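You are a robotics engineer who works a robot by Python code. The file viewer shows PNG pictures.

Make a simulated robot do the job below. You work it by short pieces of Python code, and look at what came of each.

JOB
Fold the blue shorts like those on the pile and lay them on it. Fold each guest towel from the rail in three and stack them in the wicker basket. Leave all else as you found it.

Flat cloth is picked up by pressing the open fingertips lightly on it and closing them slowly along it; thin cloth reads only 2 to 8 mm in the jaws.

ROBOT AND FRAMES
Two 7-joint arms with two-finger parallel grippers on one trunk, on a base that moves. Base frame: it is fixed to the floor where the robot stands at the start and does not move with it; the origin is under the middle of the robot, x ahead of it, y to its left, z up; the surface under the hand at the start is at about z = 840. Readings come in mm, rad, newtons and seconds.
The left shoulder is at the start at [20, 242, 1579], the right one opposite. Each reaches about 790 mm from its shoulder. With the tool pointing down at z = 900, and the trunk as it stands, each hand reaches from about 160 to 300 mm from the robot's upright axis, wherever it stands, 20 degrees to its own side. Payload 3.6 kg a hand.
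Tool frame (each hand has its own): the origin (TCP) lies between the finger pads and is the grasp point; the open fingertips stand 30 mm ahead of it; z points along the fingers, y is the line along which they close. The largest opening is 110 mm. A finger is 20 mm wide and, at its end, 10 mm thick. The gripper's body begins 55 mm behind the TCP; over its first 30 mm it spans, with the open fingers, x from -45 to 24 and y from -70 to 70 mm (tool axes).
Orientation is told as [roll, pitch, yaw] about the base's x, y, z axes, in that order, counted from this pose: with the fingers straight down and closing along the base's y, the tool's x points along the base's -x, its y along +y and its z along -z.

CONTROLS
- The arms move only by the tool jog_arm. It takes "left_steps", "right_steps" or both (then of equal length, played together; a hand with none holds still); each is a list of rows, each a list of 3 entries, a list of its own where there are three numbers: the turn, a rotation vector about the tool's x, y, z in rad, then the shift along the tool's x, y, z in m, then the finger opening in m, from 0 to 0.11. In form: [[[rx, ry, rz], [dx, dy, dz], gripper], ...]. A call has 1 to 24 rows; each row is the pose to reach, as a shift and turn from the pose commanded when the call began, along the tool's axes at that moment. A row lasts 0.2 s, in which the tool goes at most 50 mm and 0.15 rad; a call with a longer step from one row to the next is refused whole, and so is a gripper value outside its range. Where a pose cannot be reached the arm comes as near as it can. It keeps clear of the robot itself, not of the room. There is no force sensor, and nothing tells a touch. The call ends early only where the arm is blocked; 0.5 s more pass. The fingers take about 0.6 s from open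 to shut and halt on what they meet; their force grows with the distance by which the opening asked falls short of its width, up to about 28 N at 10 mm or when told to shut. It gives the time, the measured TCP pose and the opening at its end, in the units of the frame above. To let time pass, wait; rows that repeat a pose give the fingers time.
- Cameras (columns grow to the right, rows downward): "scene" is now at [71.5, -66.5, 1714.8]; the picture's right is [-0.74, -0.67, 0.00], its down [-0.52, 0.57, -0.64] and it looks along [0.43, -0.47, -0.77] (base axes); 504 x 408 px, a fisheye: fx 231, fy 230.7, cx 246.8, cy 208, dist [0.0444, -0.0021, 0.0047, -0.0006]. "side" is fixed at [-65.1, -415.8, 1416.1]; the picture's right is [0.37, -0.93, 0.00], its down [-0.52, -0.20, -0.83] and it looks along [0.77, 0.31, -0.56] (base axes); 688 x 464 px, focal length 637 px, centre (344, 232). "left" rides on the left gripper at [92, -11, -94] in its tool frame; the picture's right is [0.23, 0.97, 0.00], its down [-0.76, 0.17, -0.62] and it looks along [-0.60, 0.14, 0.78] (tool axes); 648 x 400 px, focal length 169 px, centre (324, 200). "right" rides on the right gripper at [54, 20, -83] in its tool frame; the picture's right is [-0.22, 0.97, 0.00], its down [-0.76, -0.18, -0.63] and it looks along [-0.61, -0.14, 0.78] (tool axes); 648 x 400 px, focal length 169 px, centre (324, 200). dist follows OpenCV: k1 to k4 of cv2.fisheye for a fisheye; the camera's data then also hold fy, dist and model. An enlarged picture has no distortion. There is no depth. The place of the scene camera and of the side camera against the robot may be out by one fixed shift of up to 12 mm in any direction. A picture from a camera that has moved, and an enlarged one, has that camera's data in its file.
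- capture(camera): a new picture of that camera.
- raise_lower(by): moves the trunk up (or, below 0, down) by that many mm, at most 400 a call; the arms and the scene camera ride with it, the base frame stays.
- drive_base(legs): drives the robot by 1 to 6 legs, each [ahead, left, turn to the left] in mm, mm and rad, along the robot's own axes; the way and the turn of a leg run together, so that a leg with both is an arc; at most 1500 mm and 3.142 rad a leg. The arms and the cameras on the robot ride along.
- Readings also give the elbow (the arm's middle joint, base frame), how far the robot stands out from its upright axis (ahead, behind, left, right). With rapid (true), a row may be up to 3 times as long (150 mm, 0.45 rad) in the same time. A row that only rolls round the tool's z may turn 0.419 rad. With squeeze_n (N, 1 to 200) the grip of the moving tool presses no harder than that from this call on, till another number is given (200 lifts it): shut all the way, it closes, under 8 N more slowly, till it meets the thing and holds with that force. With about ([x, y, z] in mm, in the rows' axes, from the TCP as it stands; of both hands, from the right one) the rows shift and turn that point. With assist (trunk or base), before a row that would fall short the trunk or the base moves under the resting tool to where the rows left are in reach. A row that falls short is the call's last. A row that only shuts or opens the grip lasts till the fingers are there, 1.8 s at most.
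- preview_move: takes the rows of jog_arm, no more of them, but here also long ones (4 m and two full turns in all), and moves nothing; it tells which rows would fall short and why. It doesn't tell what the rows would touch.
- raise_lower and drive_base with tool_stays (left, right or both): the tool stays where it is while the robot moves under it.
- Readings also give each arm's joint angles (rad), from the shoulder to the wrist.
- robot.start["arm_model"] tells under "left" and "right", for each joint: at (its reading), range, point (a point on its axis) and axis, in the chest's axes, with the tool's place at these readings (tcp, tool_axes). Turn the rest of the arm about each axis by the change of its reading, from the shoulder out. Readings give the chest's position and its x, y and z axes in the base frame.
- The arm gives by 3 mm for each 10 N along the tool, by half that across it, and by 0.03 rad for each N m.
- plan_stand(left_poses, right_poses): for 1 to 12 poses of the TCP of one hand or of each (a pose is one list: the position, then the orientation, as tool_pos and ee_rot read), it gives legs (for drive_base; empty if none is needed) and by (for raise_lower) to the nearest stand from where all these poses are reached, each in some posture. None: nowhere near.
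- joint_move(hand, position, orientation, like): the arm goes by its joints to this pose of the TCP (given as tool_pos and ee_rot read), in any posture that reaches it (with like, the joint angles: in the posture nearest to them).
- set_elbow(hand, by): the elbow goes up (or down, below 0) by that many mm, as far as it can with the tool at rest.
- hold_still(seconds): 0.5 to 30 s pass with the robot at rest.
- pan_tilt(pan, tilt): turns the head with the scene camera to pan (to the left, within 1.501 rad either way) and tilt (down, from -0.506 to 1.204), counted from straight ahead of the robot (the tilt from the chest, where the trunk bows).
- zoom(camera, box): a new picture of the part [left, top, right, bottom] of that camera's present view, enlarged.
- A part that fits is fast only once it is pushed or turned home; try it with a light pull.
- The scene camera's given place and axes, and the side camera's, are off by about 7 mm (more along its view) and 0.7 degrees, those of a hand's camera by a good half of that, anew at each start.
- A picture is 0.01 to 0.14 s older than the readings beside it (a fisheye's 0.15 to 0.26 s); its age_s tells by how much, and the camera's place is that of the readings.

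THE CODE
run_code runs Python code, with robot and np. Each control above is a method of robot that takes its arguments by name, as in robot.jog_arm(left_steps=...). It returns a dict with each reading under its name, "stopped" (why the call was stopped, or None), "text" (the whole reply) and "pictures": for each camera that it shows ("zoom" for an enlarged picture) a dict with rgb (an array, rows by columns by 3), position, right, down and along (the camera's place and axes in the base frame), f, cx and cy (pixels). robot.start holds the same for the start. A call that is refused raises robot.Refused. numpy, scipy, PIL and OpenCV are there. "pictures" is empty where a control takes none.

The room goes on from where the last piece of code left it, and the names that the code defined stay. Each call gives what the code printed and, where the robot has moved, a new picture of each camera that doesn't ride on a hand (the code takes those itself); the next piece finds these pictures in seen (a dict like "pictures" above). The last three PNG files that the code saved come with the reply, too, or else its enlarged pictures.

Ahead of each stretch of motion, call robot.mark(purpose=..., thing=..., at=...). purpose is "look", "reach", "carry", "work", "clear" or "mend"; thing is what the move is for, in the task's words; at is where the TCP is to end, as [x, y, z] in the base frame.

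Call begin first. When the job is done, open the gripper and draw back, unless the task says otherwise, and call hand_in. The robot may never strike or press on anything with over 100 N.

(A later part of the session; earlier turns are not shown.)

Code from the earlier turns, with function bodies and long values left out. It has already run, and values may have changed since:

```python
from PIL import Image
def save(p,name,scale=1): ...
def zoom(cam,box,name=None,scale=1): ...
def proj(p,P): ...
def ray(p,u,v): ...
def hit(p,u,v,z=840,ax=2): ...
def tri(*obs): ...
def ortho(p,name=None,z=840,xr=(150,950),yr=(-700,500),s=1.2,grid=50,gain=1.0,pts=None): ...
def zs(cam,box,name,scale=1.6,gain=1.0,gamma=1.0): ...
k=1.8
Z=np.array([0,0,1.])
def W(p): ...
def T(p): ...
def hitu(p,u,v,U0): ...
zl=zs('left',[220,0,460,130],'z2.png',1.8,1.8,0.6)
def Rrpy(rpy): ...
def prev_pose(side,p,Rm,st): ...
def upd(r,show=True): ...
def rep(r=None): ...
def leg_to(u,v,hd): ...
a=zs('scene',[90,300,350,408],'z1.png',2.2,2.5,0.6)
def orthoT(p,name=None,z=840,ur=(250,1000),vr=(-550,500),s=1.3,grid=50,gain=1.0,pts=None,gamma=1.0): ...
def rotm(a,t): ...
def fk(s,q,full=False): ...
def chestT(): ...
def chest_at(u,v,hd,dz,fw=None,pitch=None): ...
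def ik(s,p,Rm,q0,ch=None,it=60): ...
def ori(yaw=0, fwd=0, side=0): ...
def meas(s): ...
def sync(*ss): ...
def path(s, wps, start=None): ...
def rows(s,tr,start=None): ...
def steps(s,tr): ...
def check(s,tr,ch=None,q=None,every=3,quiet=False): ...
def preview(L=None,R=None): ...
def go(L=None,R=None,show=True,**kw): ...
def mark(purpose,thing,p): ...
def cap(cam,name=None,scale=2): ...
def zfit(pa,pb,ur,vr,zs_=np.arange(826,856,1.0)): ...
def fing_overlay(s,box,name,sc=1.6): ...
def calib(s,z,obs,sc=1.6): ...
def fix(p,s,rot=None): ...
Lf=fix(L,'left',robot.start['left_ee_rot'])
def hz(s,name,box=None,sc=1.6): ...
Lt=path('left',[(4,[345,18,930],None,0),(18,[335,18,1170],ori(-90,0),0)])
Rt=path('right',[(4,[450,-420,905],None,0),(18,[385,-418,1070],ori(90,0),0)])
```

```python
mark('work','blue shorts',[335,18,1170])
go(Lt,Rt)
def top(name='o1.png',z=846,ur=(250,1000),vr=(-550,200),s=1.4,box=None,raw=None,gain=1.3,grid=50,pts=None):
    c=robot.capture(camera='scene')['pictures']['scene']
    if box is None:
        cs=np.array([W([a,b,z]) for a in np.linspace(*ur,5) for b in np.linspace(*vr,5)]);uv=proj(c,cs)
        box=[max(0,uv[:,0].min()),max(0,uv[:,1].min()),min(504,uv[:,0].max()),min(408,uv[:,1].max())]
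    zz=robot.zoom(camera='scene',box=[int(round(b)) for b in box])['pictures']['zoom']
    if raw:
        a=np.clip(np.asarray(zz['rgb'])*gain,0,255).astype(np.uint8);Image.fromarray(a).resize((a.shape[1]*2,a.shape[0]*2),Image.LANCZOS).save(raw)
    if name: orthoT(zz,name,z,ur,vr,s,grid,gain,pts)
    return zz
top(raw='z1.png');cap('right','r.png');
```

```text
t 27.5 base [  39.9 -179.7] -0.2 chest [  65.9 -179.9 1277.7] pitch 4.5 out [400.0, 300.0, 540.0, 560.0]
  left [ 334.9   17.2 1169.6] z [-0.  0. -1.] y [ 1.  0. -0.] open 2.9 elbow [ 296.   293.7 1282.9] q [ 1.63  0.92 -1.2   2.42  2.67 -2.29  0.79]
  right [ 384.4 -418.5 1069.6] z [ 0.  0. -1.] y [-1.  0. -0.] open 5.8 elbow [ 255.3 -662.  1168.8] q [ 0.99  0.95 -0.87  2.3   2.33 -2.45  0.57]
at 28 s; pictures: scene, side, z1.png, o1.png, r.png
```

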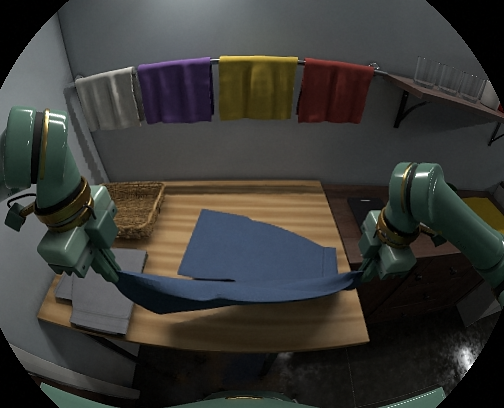

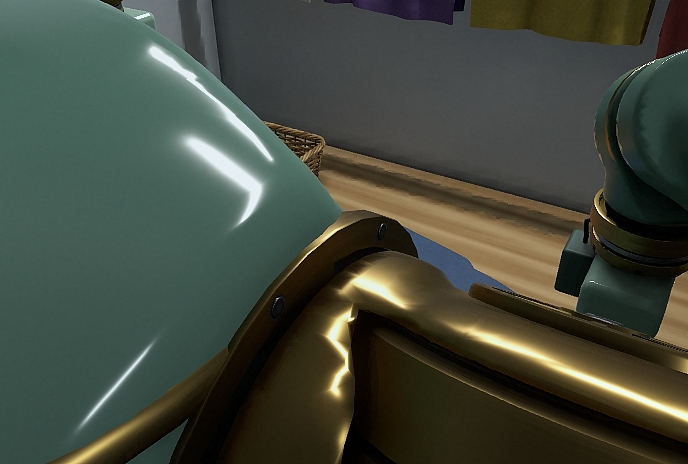

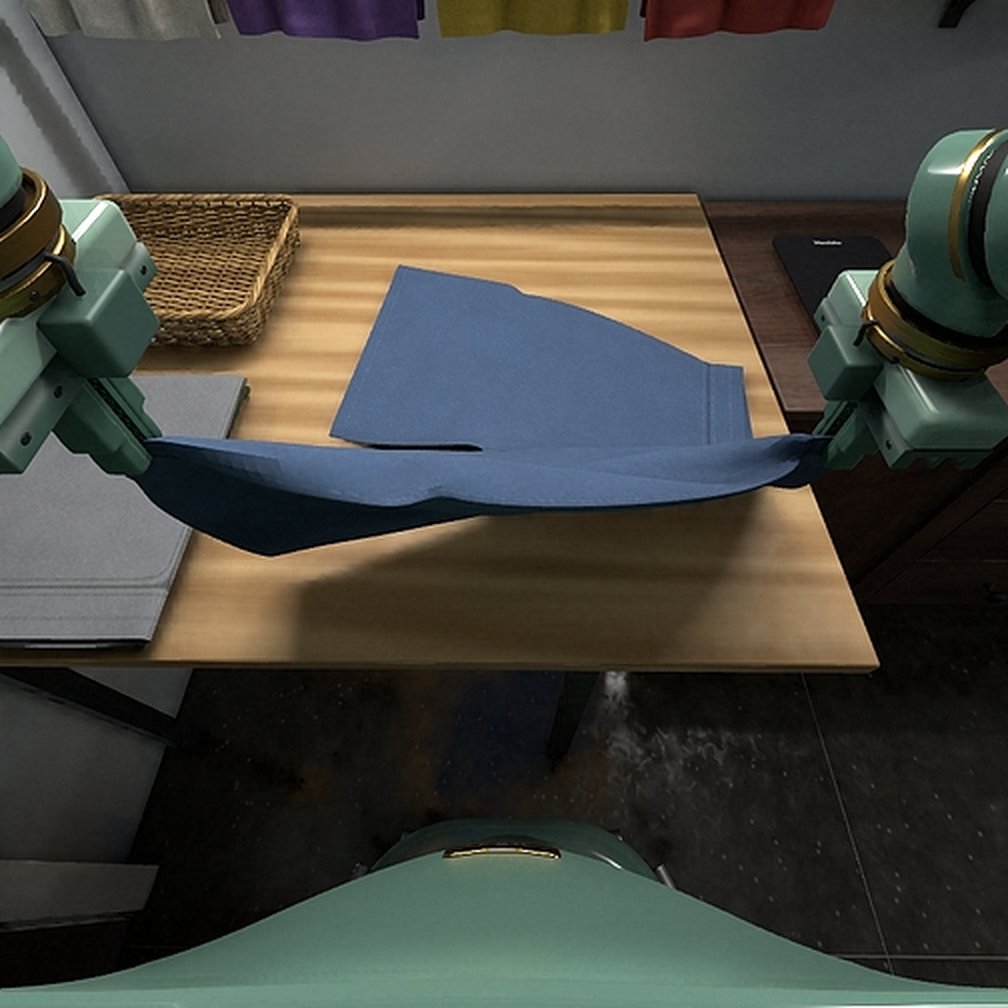

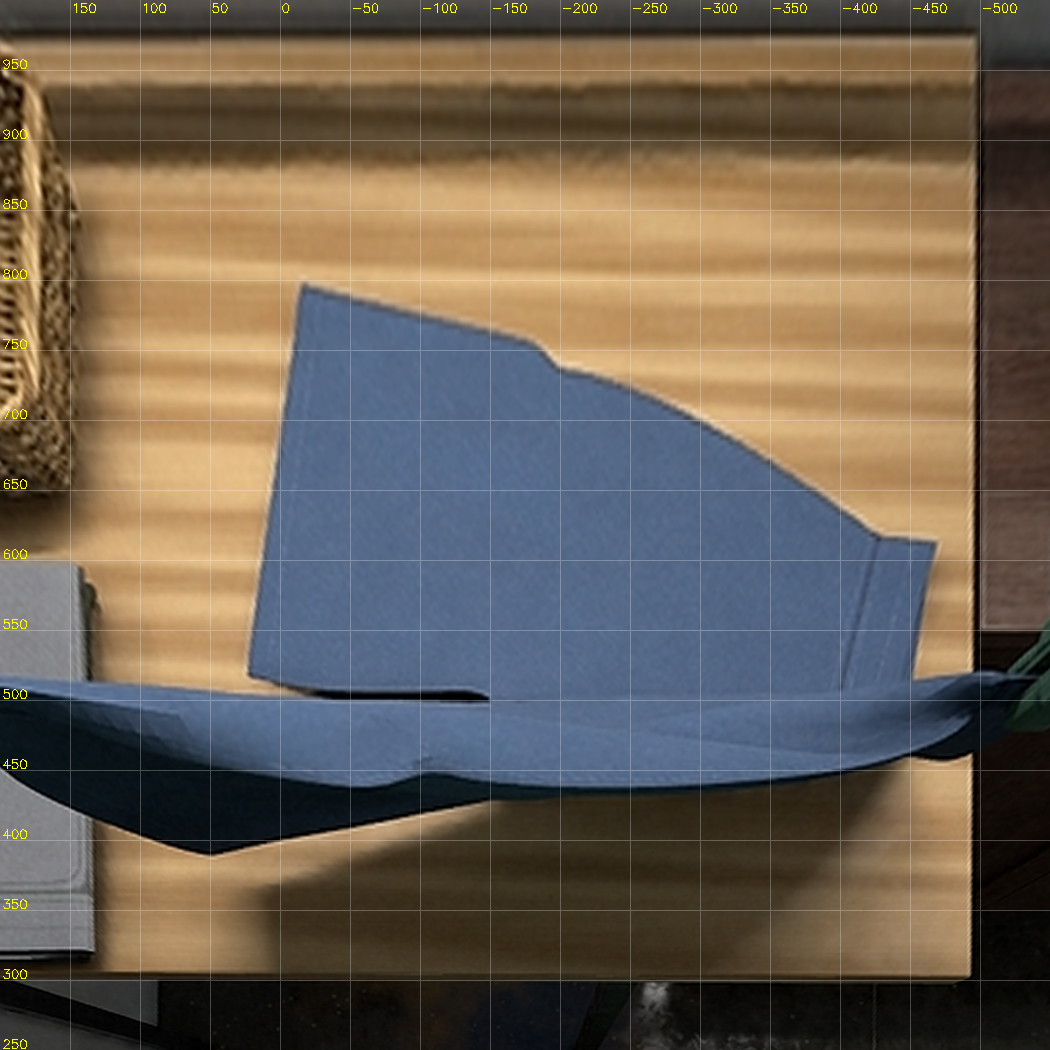

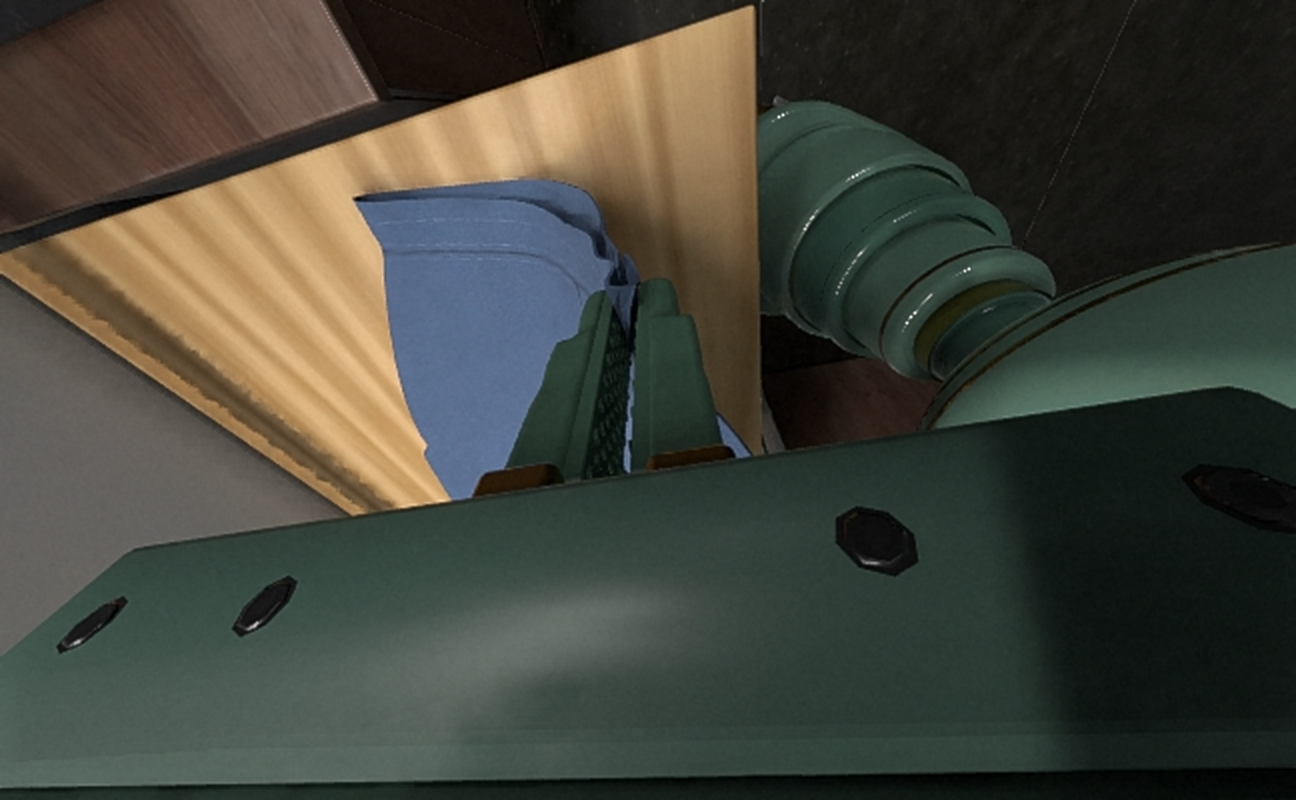

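```python
cap('left','l.png');hz('left','z1.png');
```

```text
at 28 s; pictures: l.png, z1.png
```

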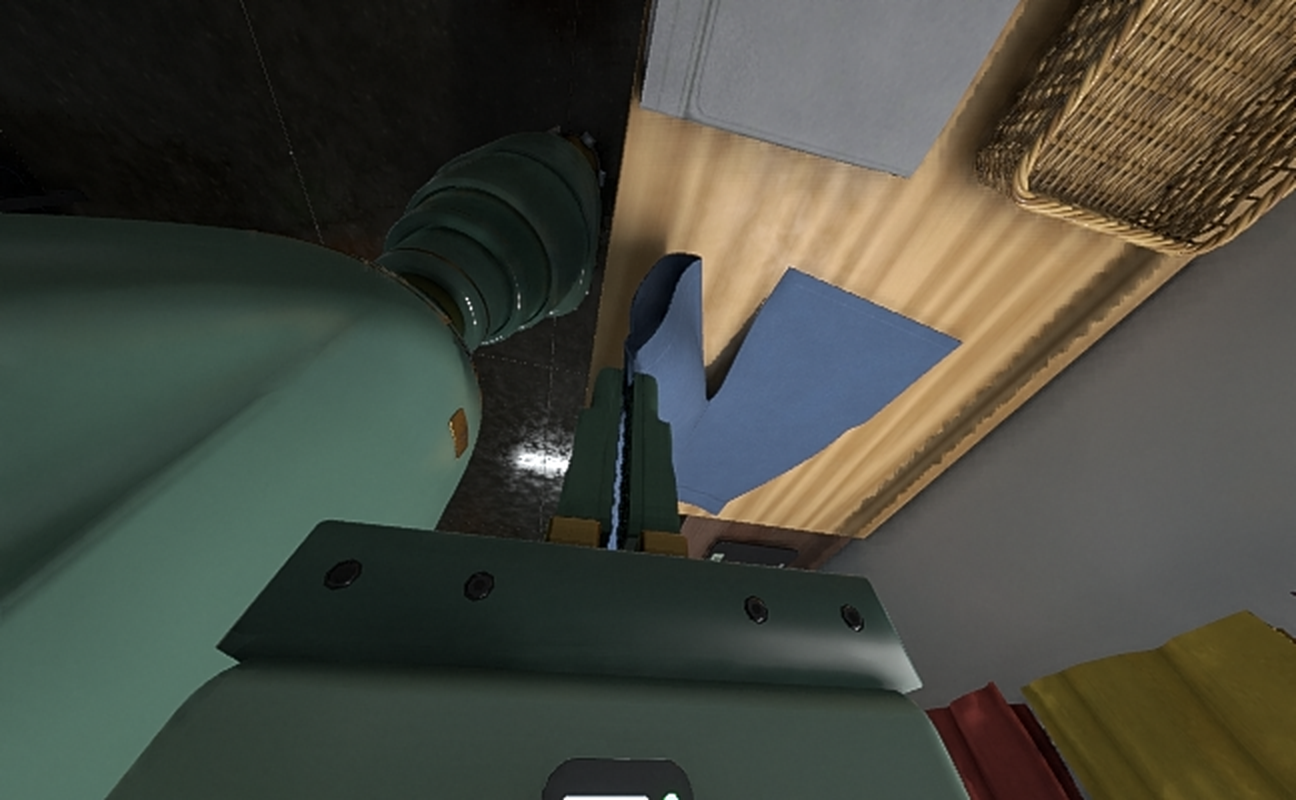

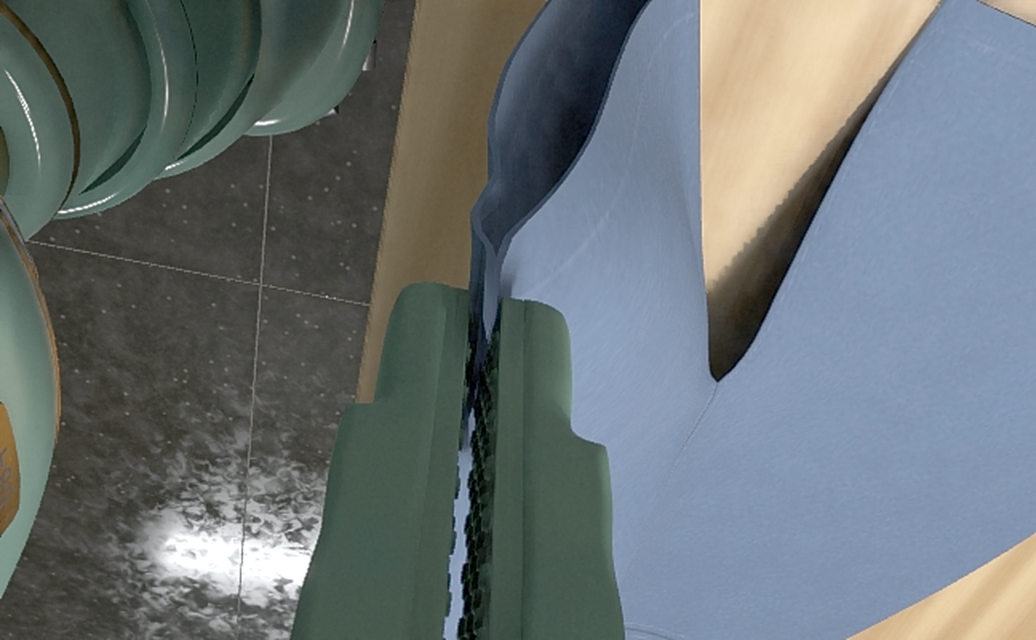

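```python
mark('work','blue shorts',[762,-30,890])
lg=leg_to(118,-142,-8);print(lg)
upd(robot.drive_base(legs=[lg]))
upd(robot.raise_lower(by=-70))
sync()
top(raw='z1.png');
```

```text
[75.20814628958057, 43.21939789375492, -0.13555995447301047]
STOPPED stopped in leg 1: the robot was blocked (the scanner: something stands in the base's way); the commanded pose is now the measured one
t 33.0 base [ 107.5 -146. ] -6.4 chest [ 133.5 -151.3 1277.8] pitch 4.5 out [400.0, 320.0, 540.0, 550.0]
  left [ 423.3   13.8 1169.3] z [-0.  0. -1.] y [ 0.99 -0.11 -0.  ] open 2.9 elbow [ 416.8  292.3 1283.1] q [ 1.63  0.92 -1.2   2.42  2.67 -2.29  0.79]
  right [ 423.1 -424.6 1069.4] z [ 0.  0. -1.] y [-0.99  0.12 -0.  ] open 5.8 elbow [ 266.5 -652.1 1168.9] q [ 0.99  0.95 -0.87  2.3   2.33 -2.45  0.57]
t 34.5 base [ 107.6 -146. ] -6.4 chest [ 151.6 -153.3 1206.5] pitch 7.5 out [400.0, 320.0, 540.0, 570.0]
  left [ 423.2   13.5 1100.1] z [-0.  0. -1.] y [ 0.99 -0.11 -0.  ] open 2.9 elbow [ 414.9  301.2 1268. ] q [ 2.02  0.97 -1.53  2.48  2.57 -1.97  0.6 ]
  right [ 422.5 -424.5 1000. ] z [ 0.  0. -1.] y [-0.99  0.12 -0.  ] open 5.8 elbow [ 278.9 -676.2 1166. ] q [ 1.44  1.09 -1.33  2.37  2.17 -2.04  0.38]
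at 35 s; pictures: scene, side, z1.png, o1.png
```

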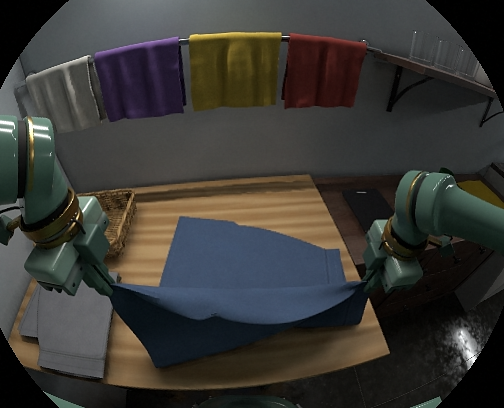

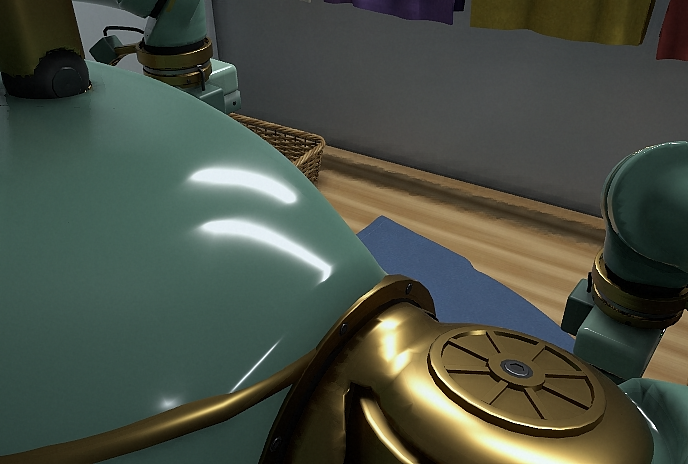

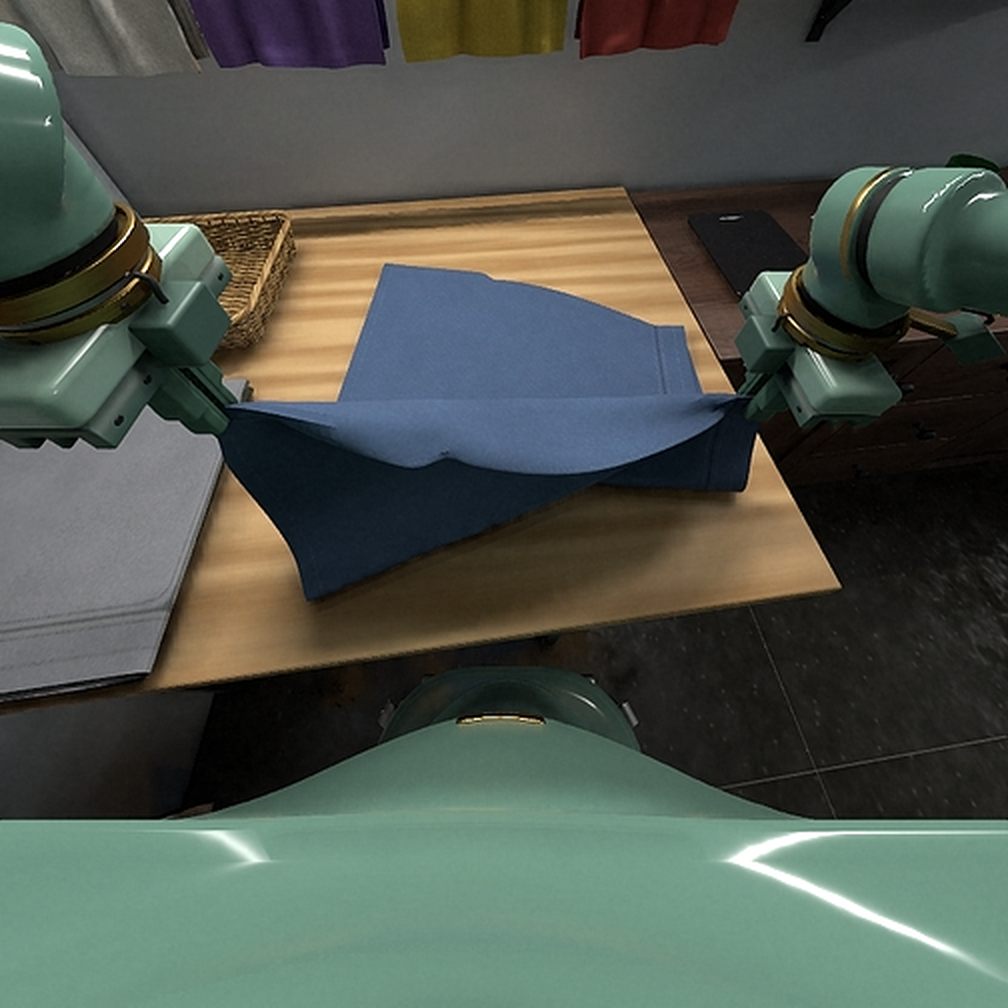

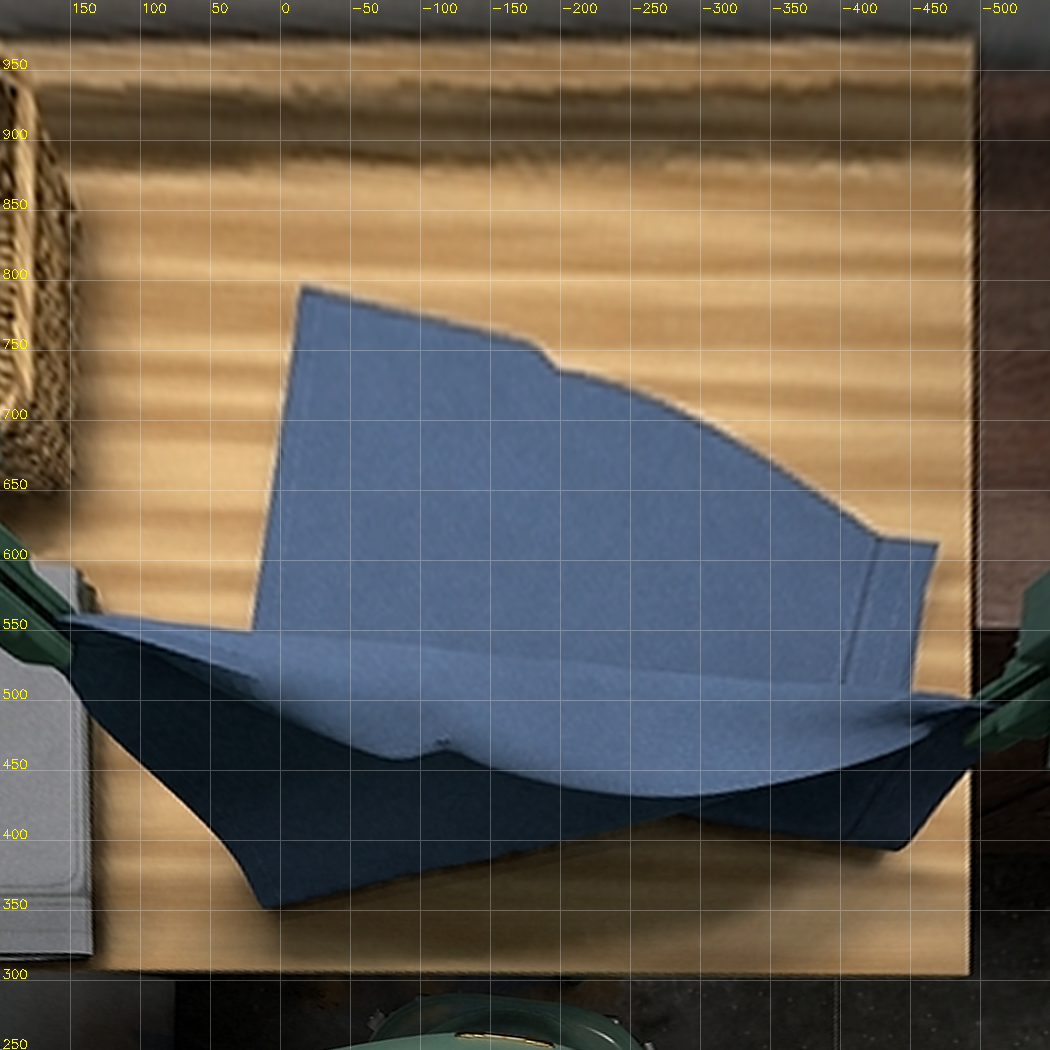

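```python
def tw(t,tip,Rm,g=None): return (t,np.array(tip,float)-30*Rm[:,2],Rm,g)
def orih(hd,yaw,fwd=0,side=0): return rotm(Z,np.radians(hd))@ori(yaw,fwd,side)
Lt=path('left',[tw(6,[545,2,1060],orih(-8,-90,-15),0),tw(12,[672,-17,985],orih(-8,-90,-18),0),tw(17,[745,-27,900],orih(-8,-90,-3),0),tw(20,[755,-29,866],orih(-8,-90,0),0)])
Rt=path('right',[tw(6,[470,-430,968],orih(-8,90,-18),0),tw(12,[530,-437,930],orih(-8,90,-32),0),tw(17,[563,-440,885],orih(-8,90,-35),0),tw(20,[568,-441,868],orih(-8,90,-35),0)])
print([round(np.linalg.norm(a[0]+30*a[1][:,2]-b[0]-30*b[1][:,2])) for a,b in zip(Lt,Rt)])
check('left',Lt);check('right',Rt);preview(Lt,Rt);
```

```text
[449, 448, 448, 448, 448, 448, 448, 448, 447, 447, 447, 447, 447, 448, 450, 451, 452, 452, 452, 452]
   l 3 [ 478.    9. 1097.] err 0.0 0.0 elb [ 432.  285. 1265.] q [ 1.99  0.89 -1.61  2.19  2.64 -2.03  0.41]
   l 6 [5.530e+02 1.000e+00 1.089e+03] err 0.0 0.0 elb [ 460.  246. 1265.] q [ 1.97  0.74 -1.7   1.8   2.72 -2.12  0.19]
   l 9 [ 621.   -9. 1060.] err 0.0 0.0 elb [ 486.  202. 1245.] q [ 1.86  0.59 -1.71  1.44  2.69 -2.18  0.02]
   l 12 [ 681.  -18. 1014.] err 0.0 0.0 elb [ 506.  144. 1214.] q [ 1.75  0.39 -1.71  1.02  2.61 -2.18 -0.21]
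   l 15 [728. -25. 962.] err 0.0 0.0 elb [ 510.  113. 1196.] q [ 1.7   0.29 -1.81  0.81  2.41 -1.86 -0.51]
   l 18 [751. -28. 916.] err 0.0 0.0 elb [ 510.  106. 1178.] q [ 1.64  0.27 -1.89  0.78  2.26 -1.58 -0.64]
   l 20 [755. -29. 896.] err 0.1 0.0 elb [ 509.  101. 1167.] q [ 1.61  0.25 -1.91  0.74  2.22 -1.5  -0.68]
   r 3 [ 446. -427.  999.] err 0.0 0.0 elb [ 301. -664. 1170.] q [ 1.49  1.01 -1.38  2.18  2.32 -2.09  0.32]
   r 6 [ 479. -431.  997.] err 0.0 0.0 elb [ 332. -644. 1178.] q [ 1.57  0.9  -1.49  1.9   2.51 -2.16  0.23]
   r 9 [ 514. -436.  981.] err 0.0 0.0 elb [ 364. -617. 1179.] q [ 1.6   0.77 -1.59  1.6   2.64 -2.22  0.11]
   r 12 [ 546. -439.  955.] err 0.0 0.0 elb [ 392. -583. 1169.] q [ 1.58  0.62 -1.66  1.3   2.72 -2.29 -0.01]
   r 15 [ 570. -441.  927.] err 0.0 0.0 elb [ 411. -550. 1152.] q [ 1.53  0.5  -1.68  1.04  2.72 -2.33 -0.12]
   r 18 [ 582. -443.  903.] err 0.2 0.0 elb [ 421. -526. 1139.] q [ 1.49  0.41 -1.69  0.87  2.69 -2.32 -0.23]
   r 20 [ 585. -443.  893.] err 0.1 0.0 elb [ 423. -519. 1134.] q [ 1.48  0.39 -1.7   0.81  2.67 -2.3  -0.28]
left 20 max step (np.float64(27.1), np.float64(0.072))
right 20 max step (np.float64(14.5), np.float64(0.063))
every row is in reach
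at 35 s; pictures: scene, side
```

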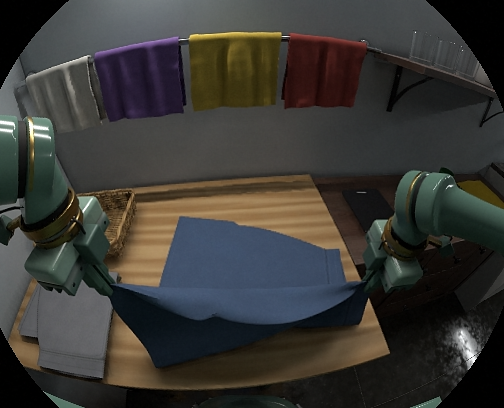

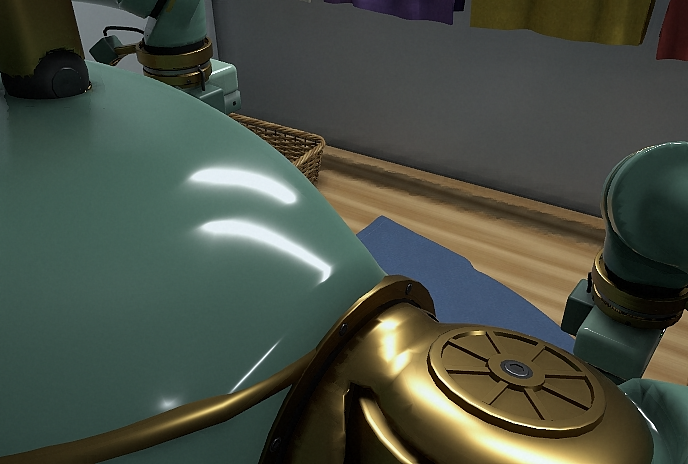

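```python
go(Lt,Rt)
top(raw='z1.png',z=850,ur=(300,900),vr=(-550,150),s=1.6);cap('left','l.png');
```

```text
t 40.4 base [ 107.5 -146. ] -6.4 chest [ 152.2 -153.5 1206.5] pitch 7.5 out [690.0, 320.0, 360.0, 400.0]
  left [754.7 -29.2 894.4] z [-0.  0. -1.] y [ 0.99 -0.14 -0.  ] open 3.0 elbow [ 502.7  105.  1131.9] q [ 1.46  0.27 -1.46  0.74  1.9  -1.72 -0.6 ]
  right [ 585.4 -443.1  892.1] z [-0.57  0.08 -0.82] y [-0.81  0.11  0.58] open 5.1 elbow [ 419.  -519.1 1117.1] q [ 1.4   0.39 -1.5   0.81  2.61 -2.44 -0.16]
at 40 s; pictures: scene, side, z1.png, o1.png, l.png
```

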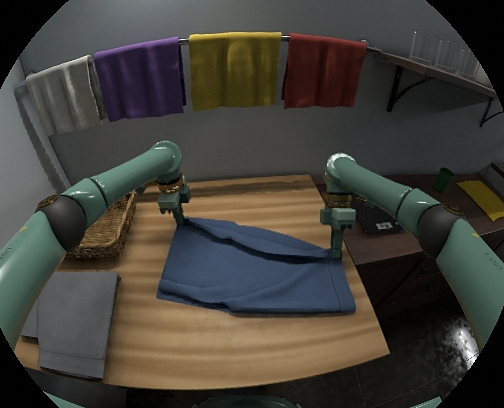

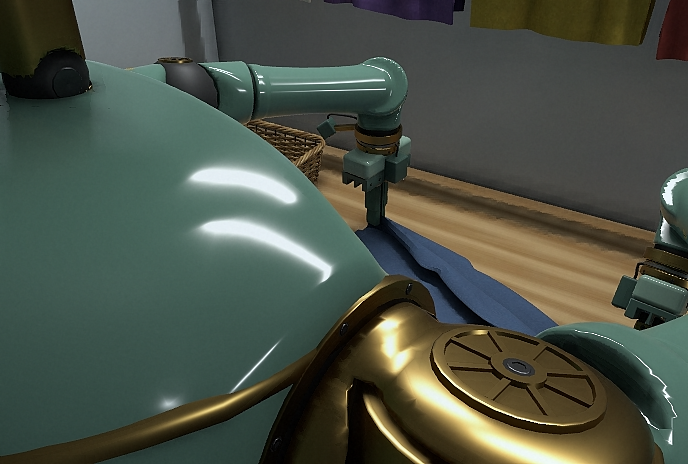

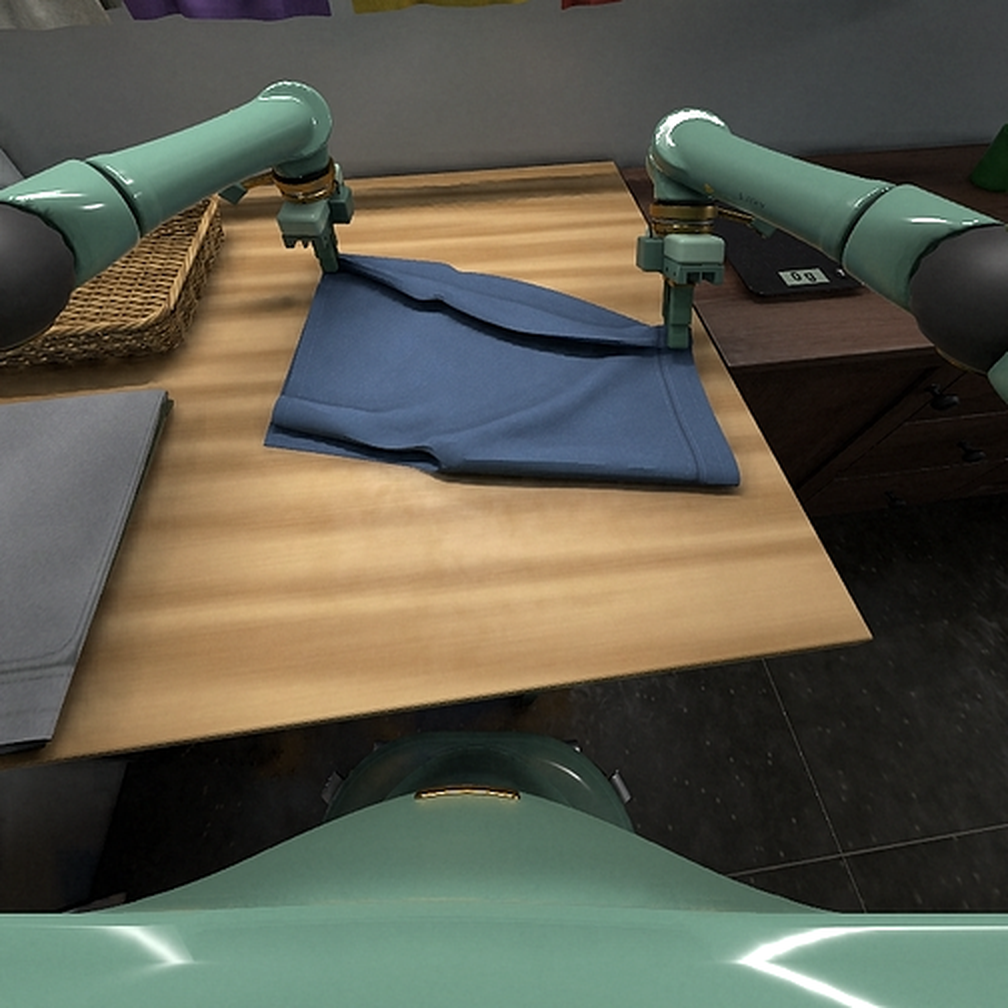

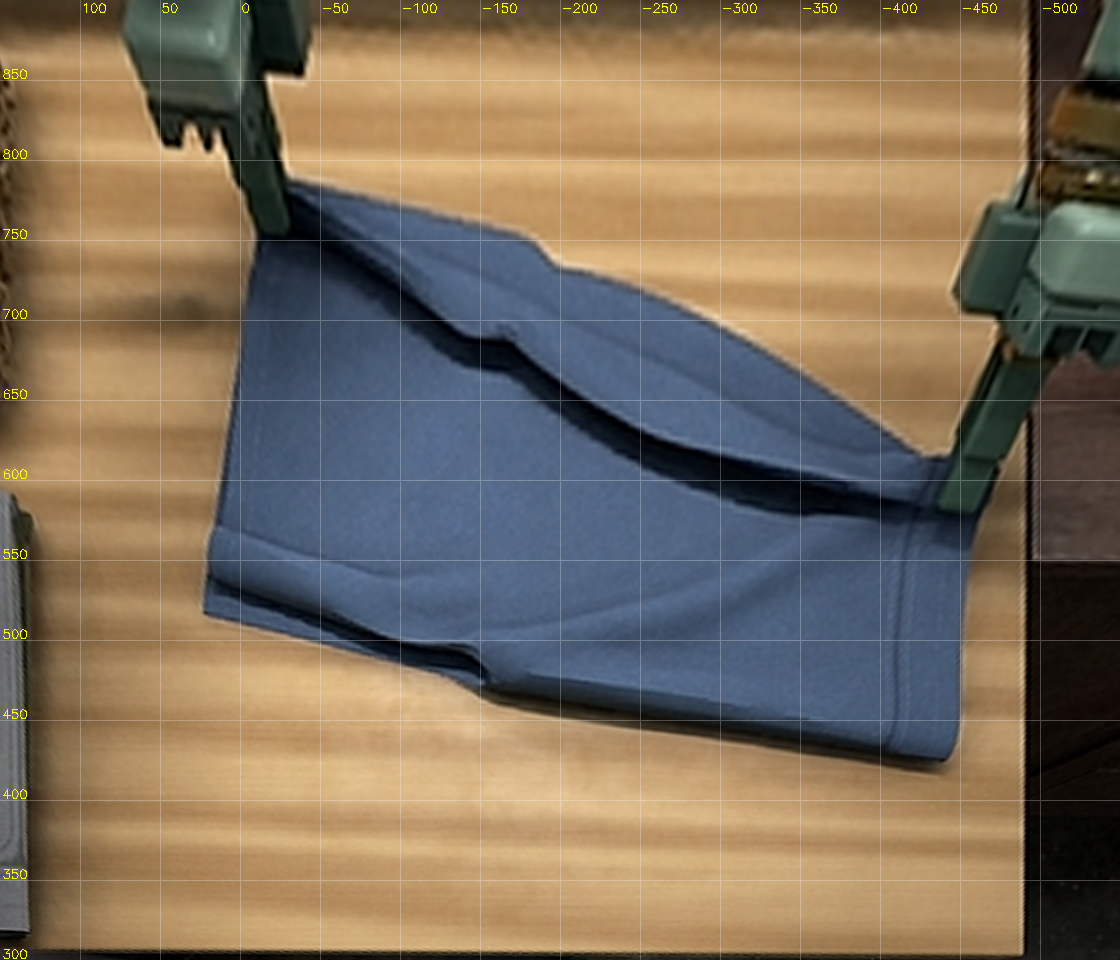

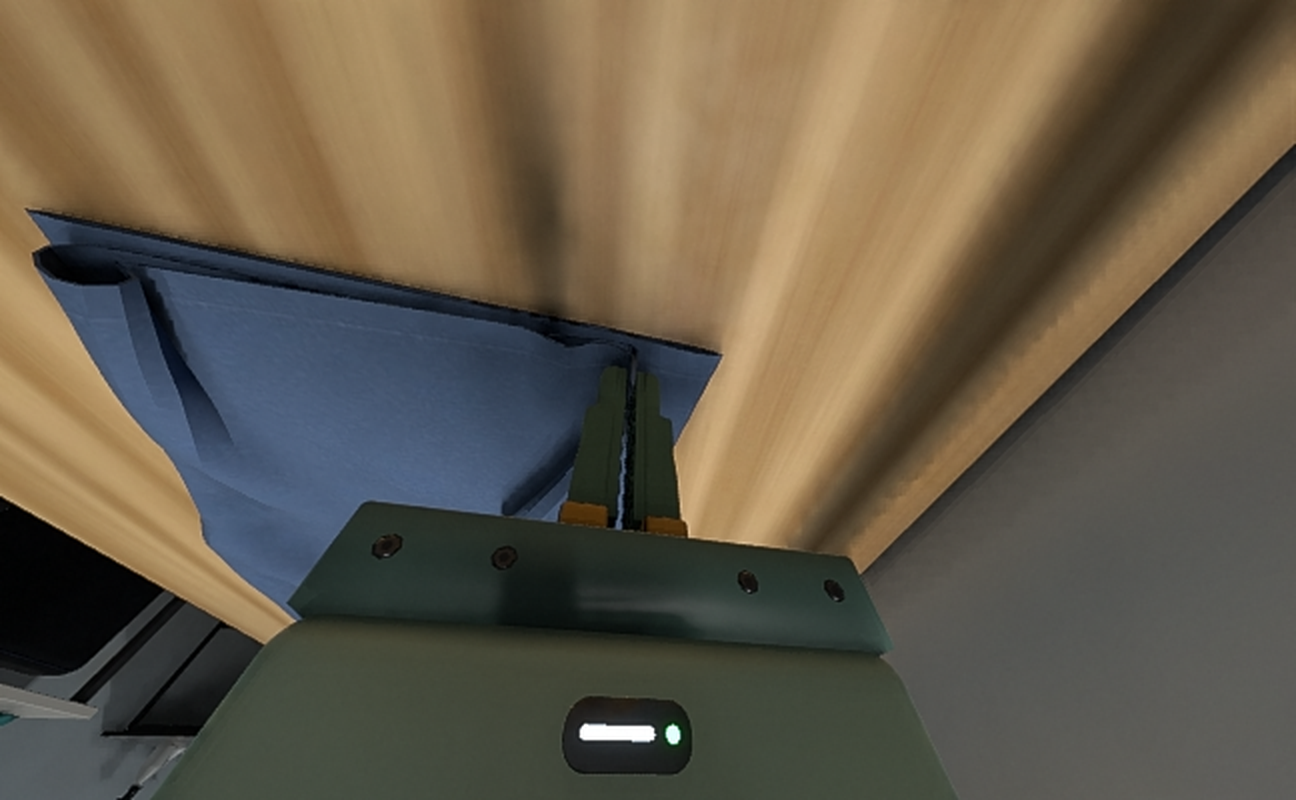

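```python
Lt=path('left',[tw(3,[754,-29,864],orih(-8,-90,2),22),tw(8,[800,-35,862],orih(-8,-90,14),22),tw(12,[800,-35,915],orih(-8,-90,18),30)])
Rt=path('right',[tw(3,[570,-441,868],orih(-8,90,-33),22),tw(8,[622,-448,862],orih(-8,90,-15),22),tw(12,[625,-448,915],orih(-8,90,-5),30)])
check('left',Lt,every=4);check('right',Rt,every=4)
t=preview(Lt,Rt)
if 'every row' in t:
    mark('clear','blue shorts',[790,-35,945])
    go(Lt,Rt)
    top(raw='z1.png',z=850,ur=(300,900),vr=(-550,150),s=1.6);cap('left','l.png');
```

```text
l 4 [757. -29. 893.] err 0.1 0.0 elb [ 501.  121. 1130.] q [ 1.45  0.32 -1.47  0.85  1.84 -1.64 -0.57]
   l 8 [793. -34. 891.] err 0.2 0.0 elb [ 501.  116. 1127.] q [ 1.44  0.3  -1.48  0.81  1.66 -1.42 -0.65]
   l 12 [791. -34. 944.] err 0.2 0.0 elb [ 501.  147. 1151.] q [ 1.51  0.4  -1.48  1.03  1.65 -1.47 -0.51]
   r 4 [ 591. -444.  893.] err 0.0 0.0 elb [ 414. -529. 1118.] q [ 1.4   0.42 -1.47  0.89  2.5  -2.35 -0.19]
   r 8 [ 630. -449.  891.] err 0.0 0.0 elb [ 406. -544. 1117.] q [ 1.38  0.48 -1.38  1.01  2.14 -2.06 -0.33]
   r 12 [ 628. -448.  945.] err 0.3 0.0 elb [ 387. -584. 1141.] q [ 1.44  0.63 -1.37  1.34  2.08 -2.   -0.19]
left 12 max step (np.float64(17.6), np.float64(0.052))
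right 12 max step (np.float64(18.1), np.float64(0.076))
every row is in reach
t 43.5 base [ 107.5 -146. ] -6.4 chest [ 151.9 -153.4 1207.7] pitch 7.5 out [700.0, 320.0, 410.0, 470.0]
  left [790.3 -34.  941.8] z [ 0.3  -0.04 -0.95] y [ 0.94 -0.13  0.31] open 30.0 elbow [ 500.9  145.2 1151.2] q [ 1.51  0.4  -1.48  1.03  1.65 -1.47 -0.51]
  right [ 627.7 -448.2  944.4] z [-0.09  0.01 -1.  ] y [-0.99  0.14  0.09] open 30.1 elbow [ 385.7 -581.7 1136.9] q [ 1.42  0.62 -1.33  1.33  2.06 -2.03 -0.18]
at 43 s; pictures: scene, side, z1.png, o1.png, l.png
```

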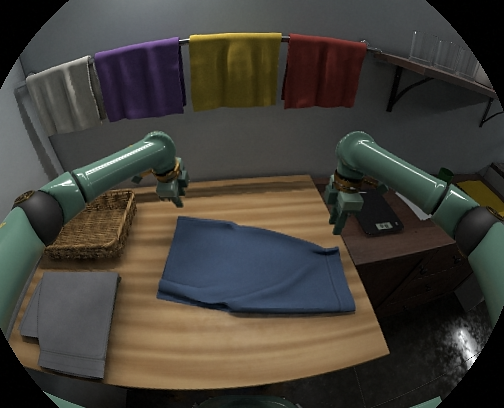

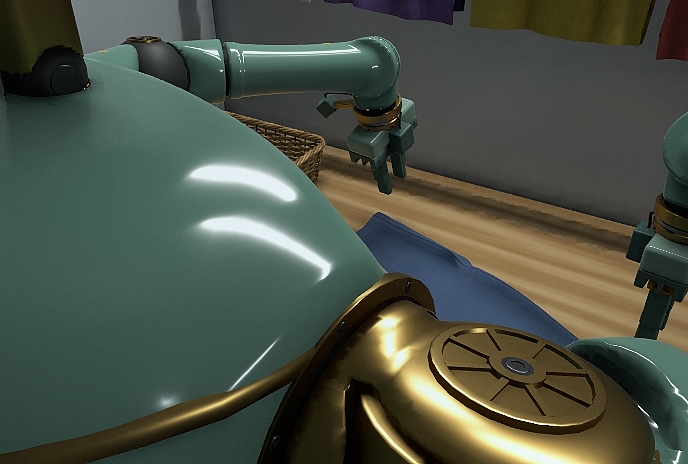

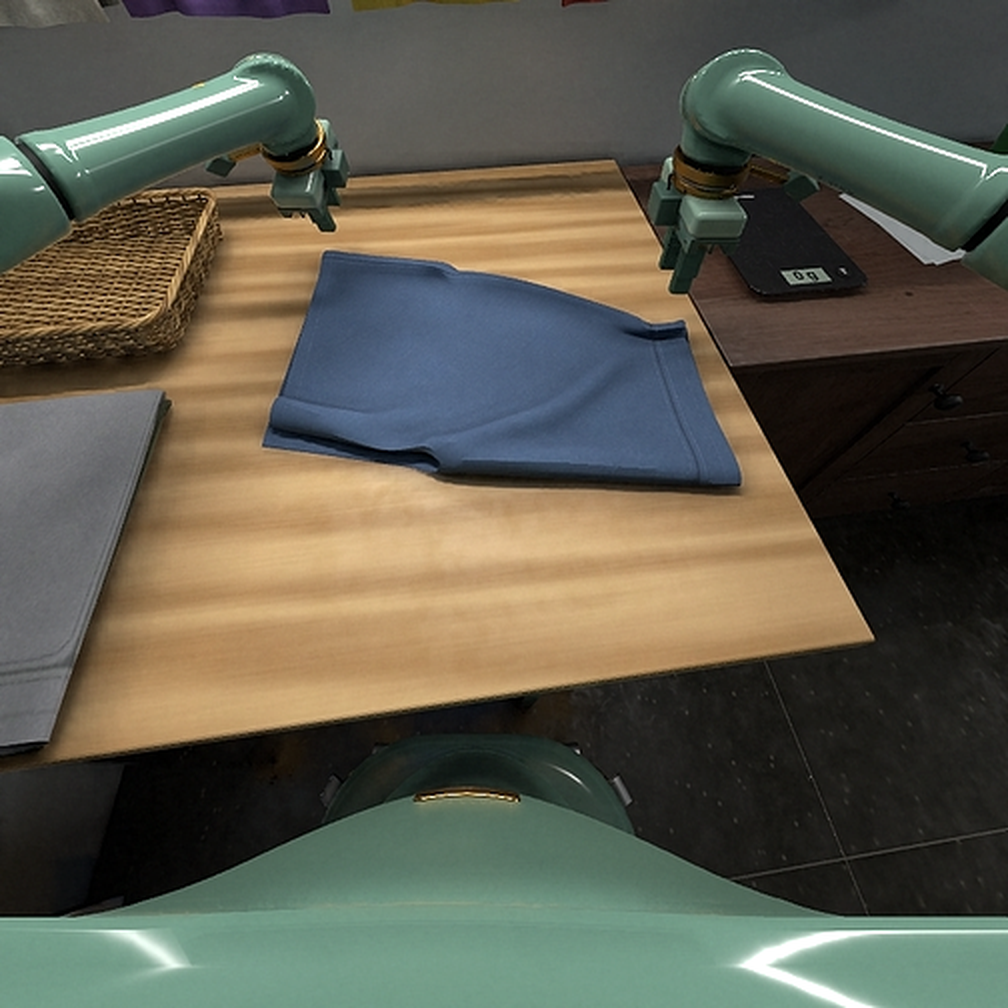

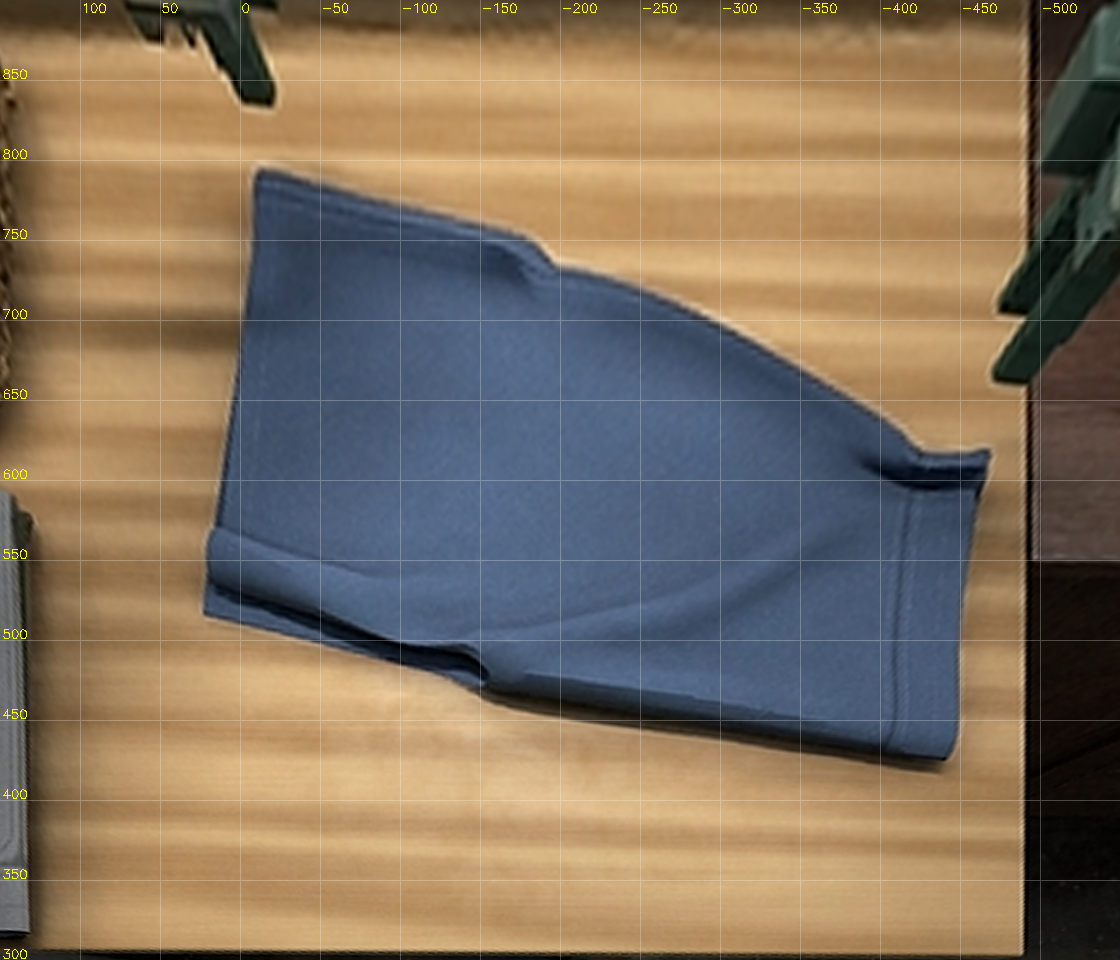

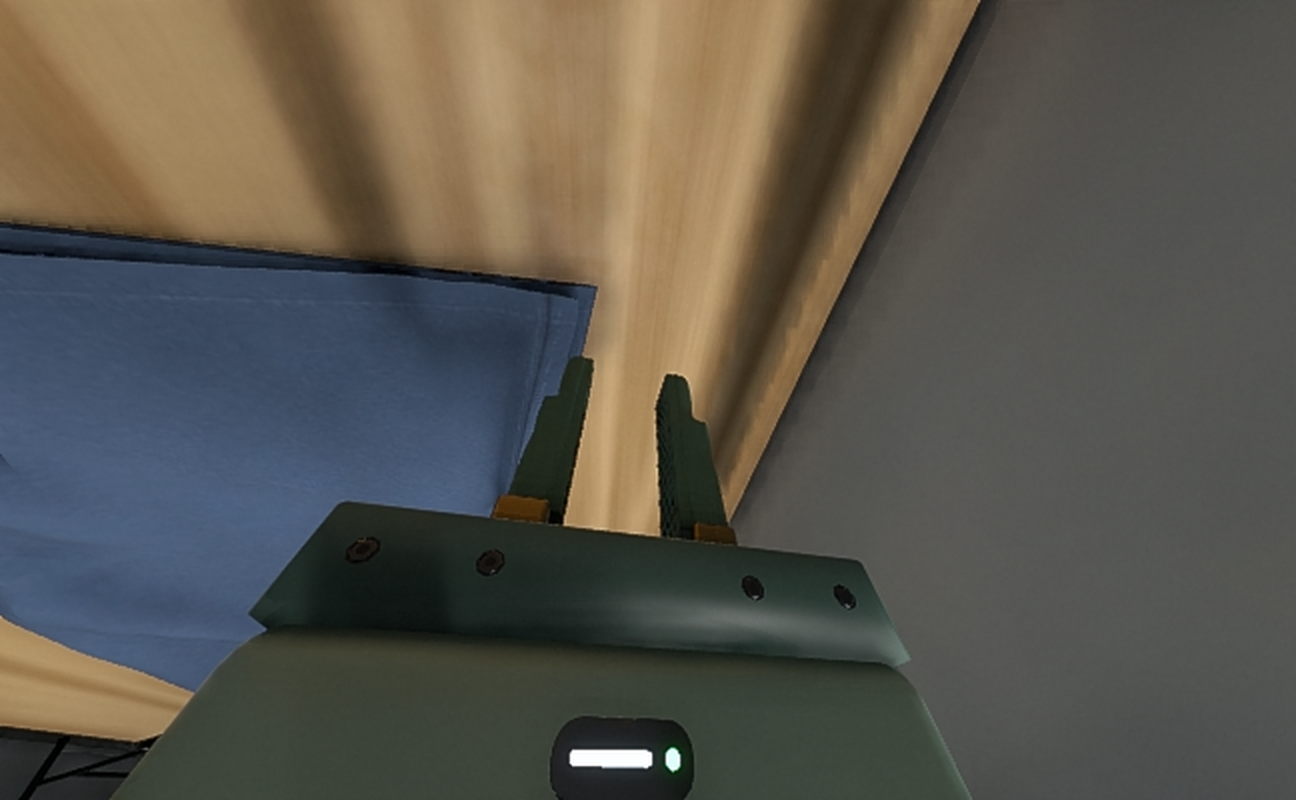

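```python
cap('right','r.png')
def vline(*obs):
    # vertical line from pixel rays
    A=[];b=[]
    for p,u,v in obs:
        o,d=ray(p,u,v);n=np.array([-d[1],d[0]]);n/=np.linalg.norm(n);A.append(n);b.append(n@o[:2])
    x=np.linalg.lstsq(np.array(A),np.array(b),rcond=None)[0];return T([*x,0])[:2]
print('frame floor scene',T(hit(a,373/2.2,633/2.2,0)),'wall floor',T(hit(a,347/2.2,625/2.2,0)),T(hit(a,375/2.2,522/2.2,0)))
print('left cam wall floor',T(hit(zl,878/k,448/k,0)),T(hit(zl,805/k,568/k,0)),T(hit(zl,890/k,372/k,0)))
print('frame line',vline((a,373/2.2,633/2.2),(Lf,1290/2,325/2)),vline((a,140/2.2,607/2.2),(Lf,1290/2,325/2)))
print('wall at table',T(hit(Lf,991/2,369/2,840)),T(hit(Lf,840/2,493/2,840)))
zp=top('o1.png',z=882,ur=(250,700),vr=(50,520),s=2.2,raw='z1.png',grid=25)
```

```text
frame floor scene [194.8 424.4   0. ] wall floor [205.2 476.6   0. ] [353. 478.   0.]
left cam wall floor [197.3 477.9   0. ] [343.  475.7   0. ] [131.3 442.7   0. ]
frame line [195.7 435.3] [194.7 441.1]
wall at table [311.6 468.2 840. ] [566.2 473.6 840. ]
at 43 s; pictures: r.png, z1.png, o1.png
```

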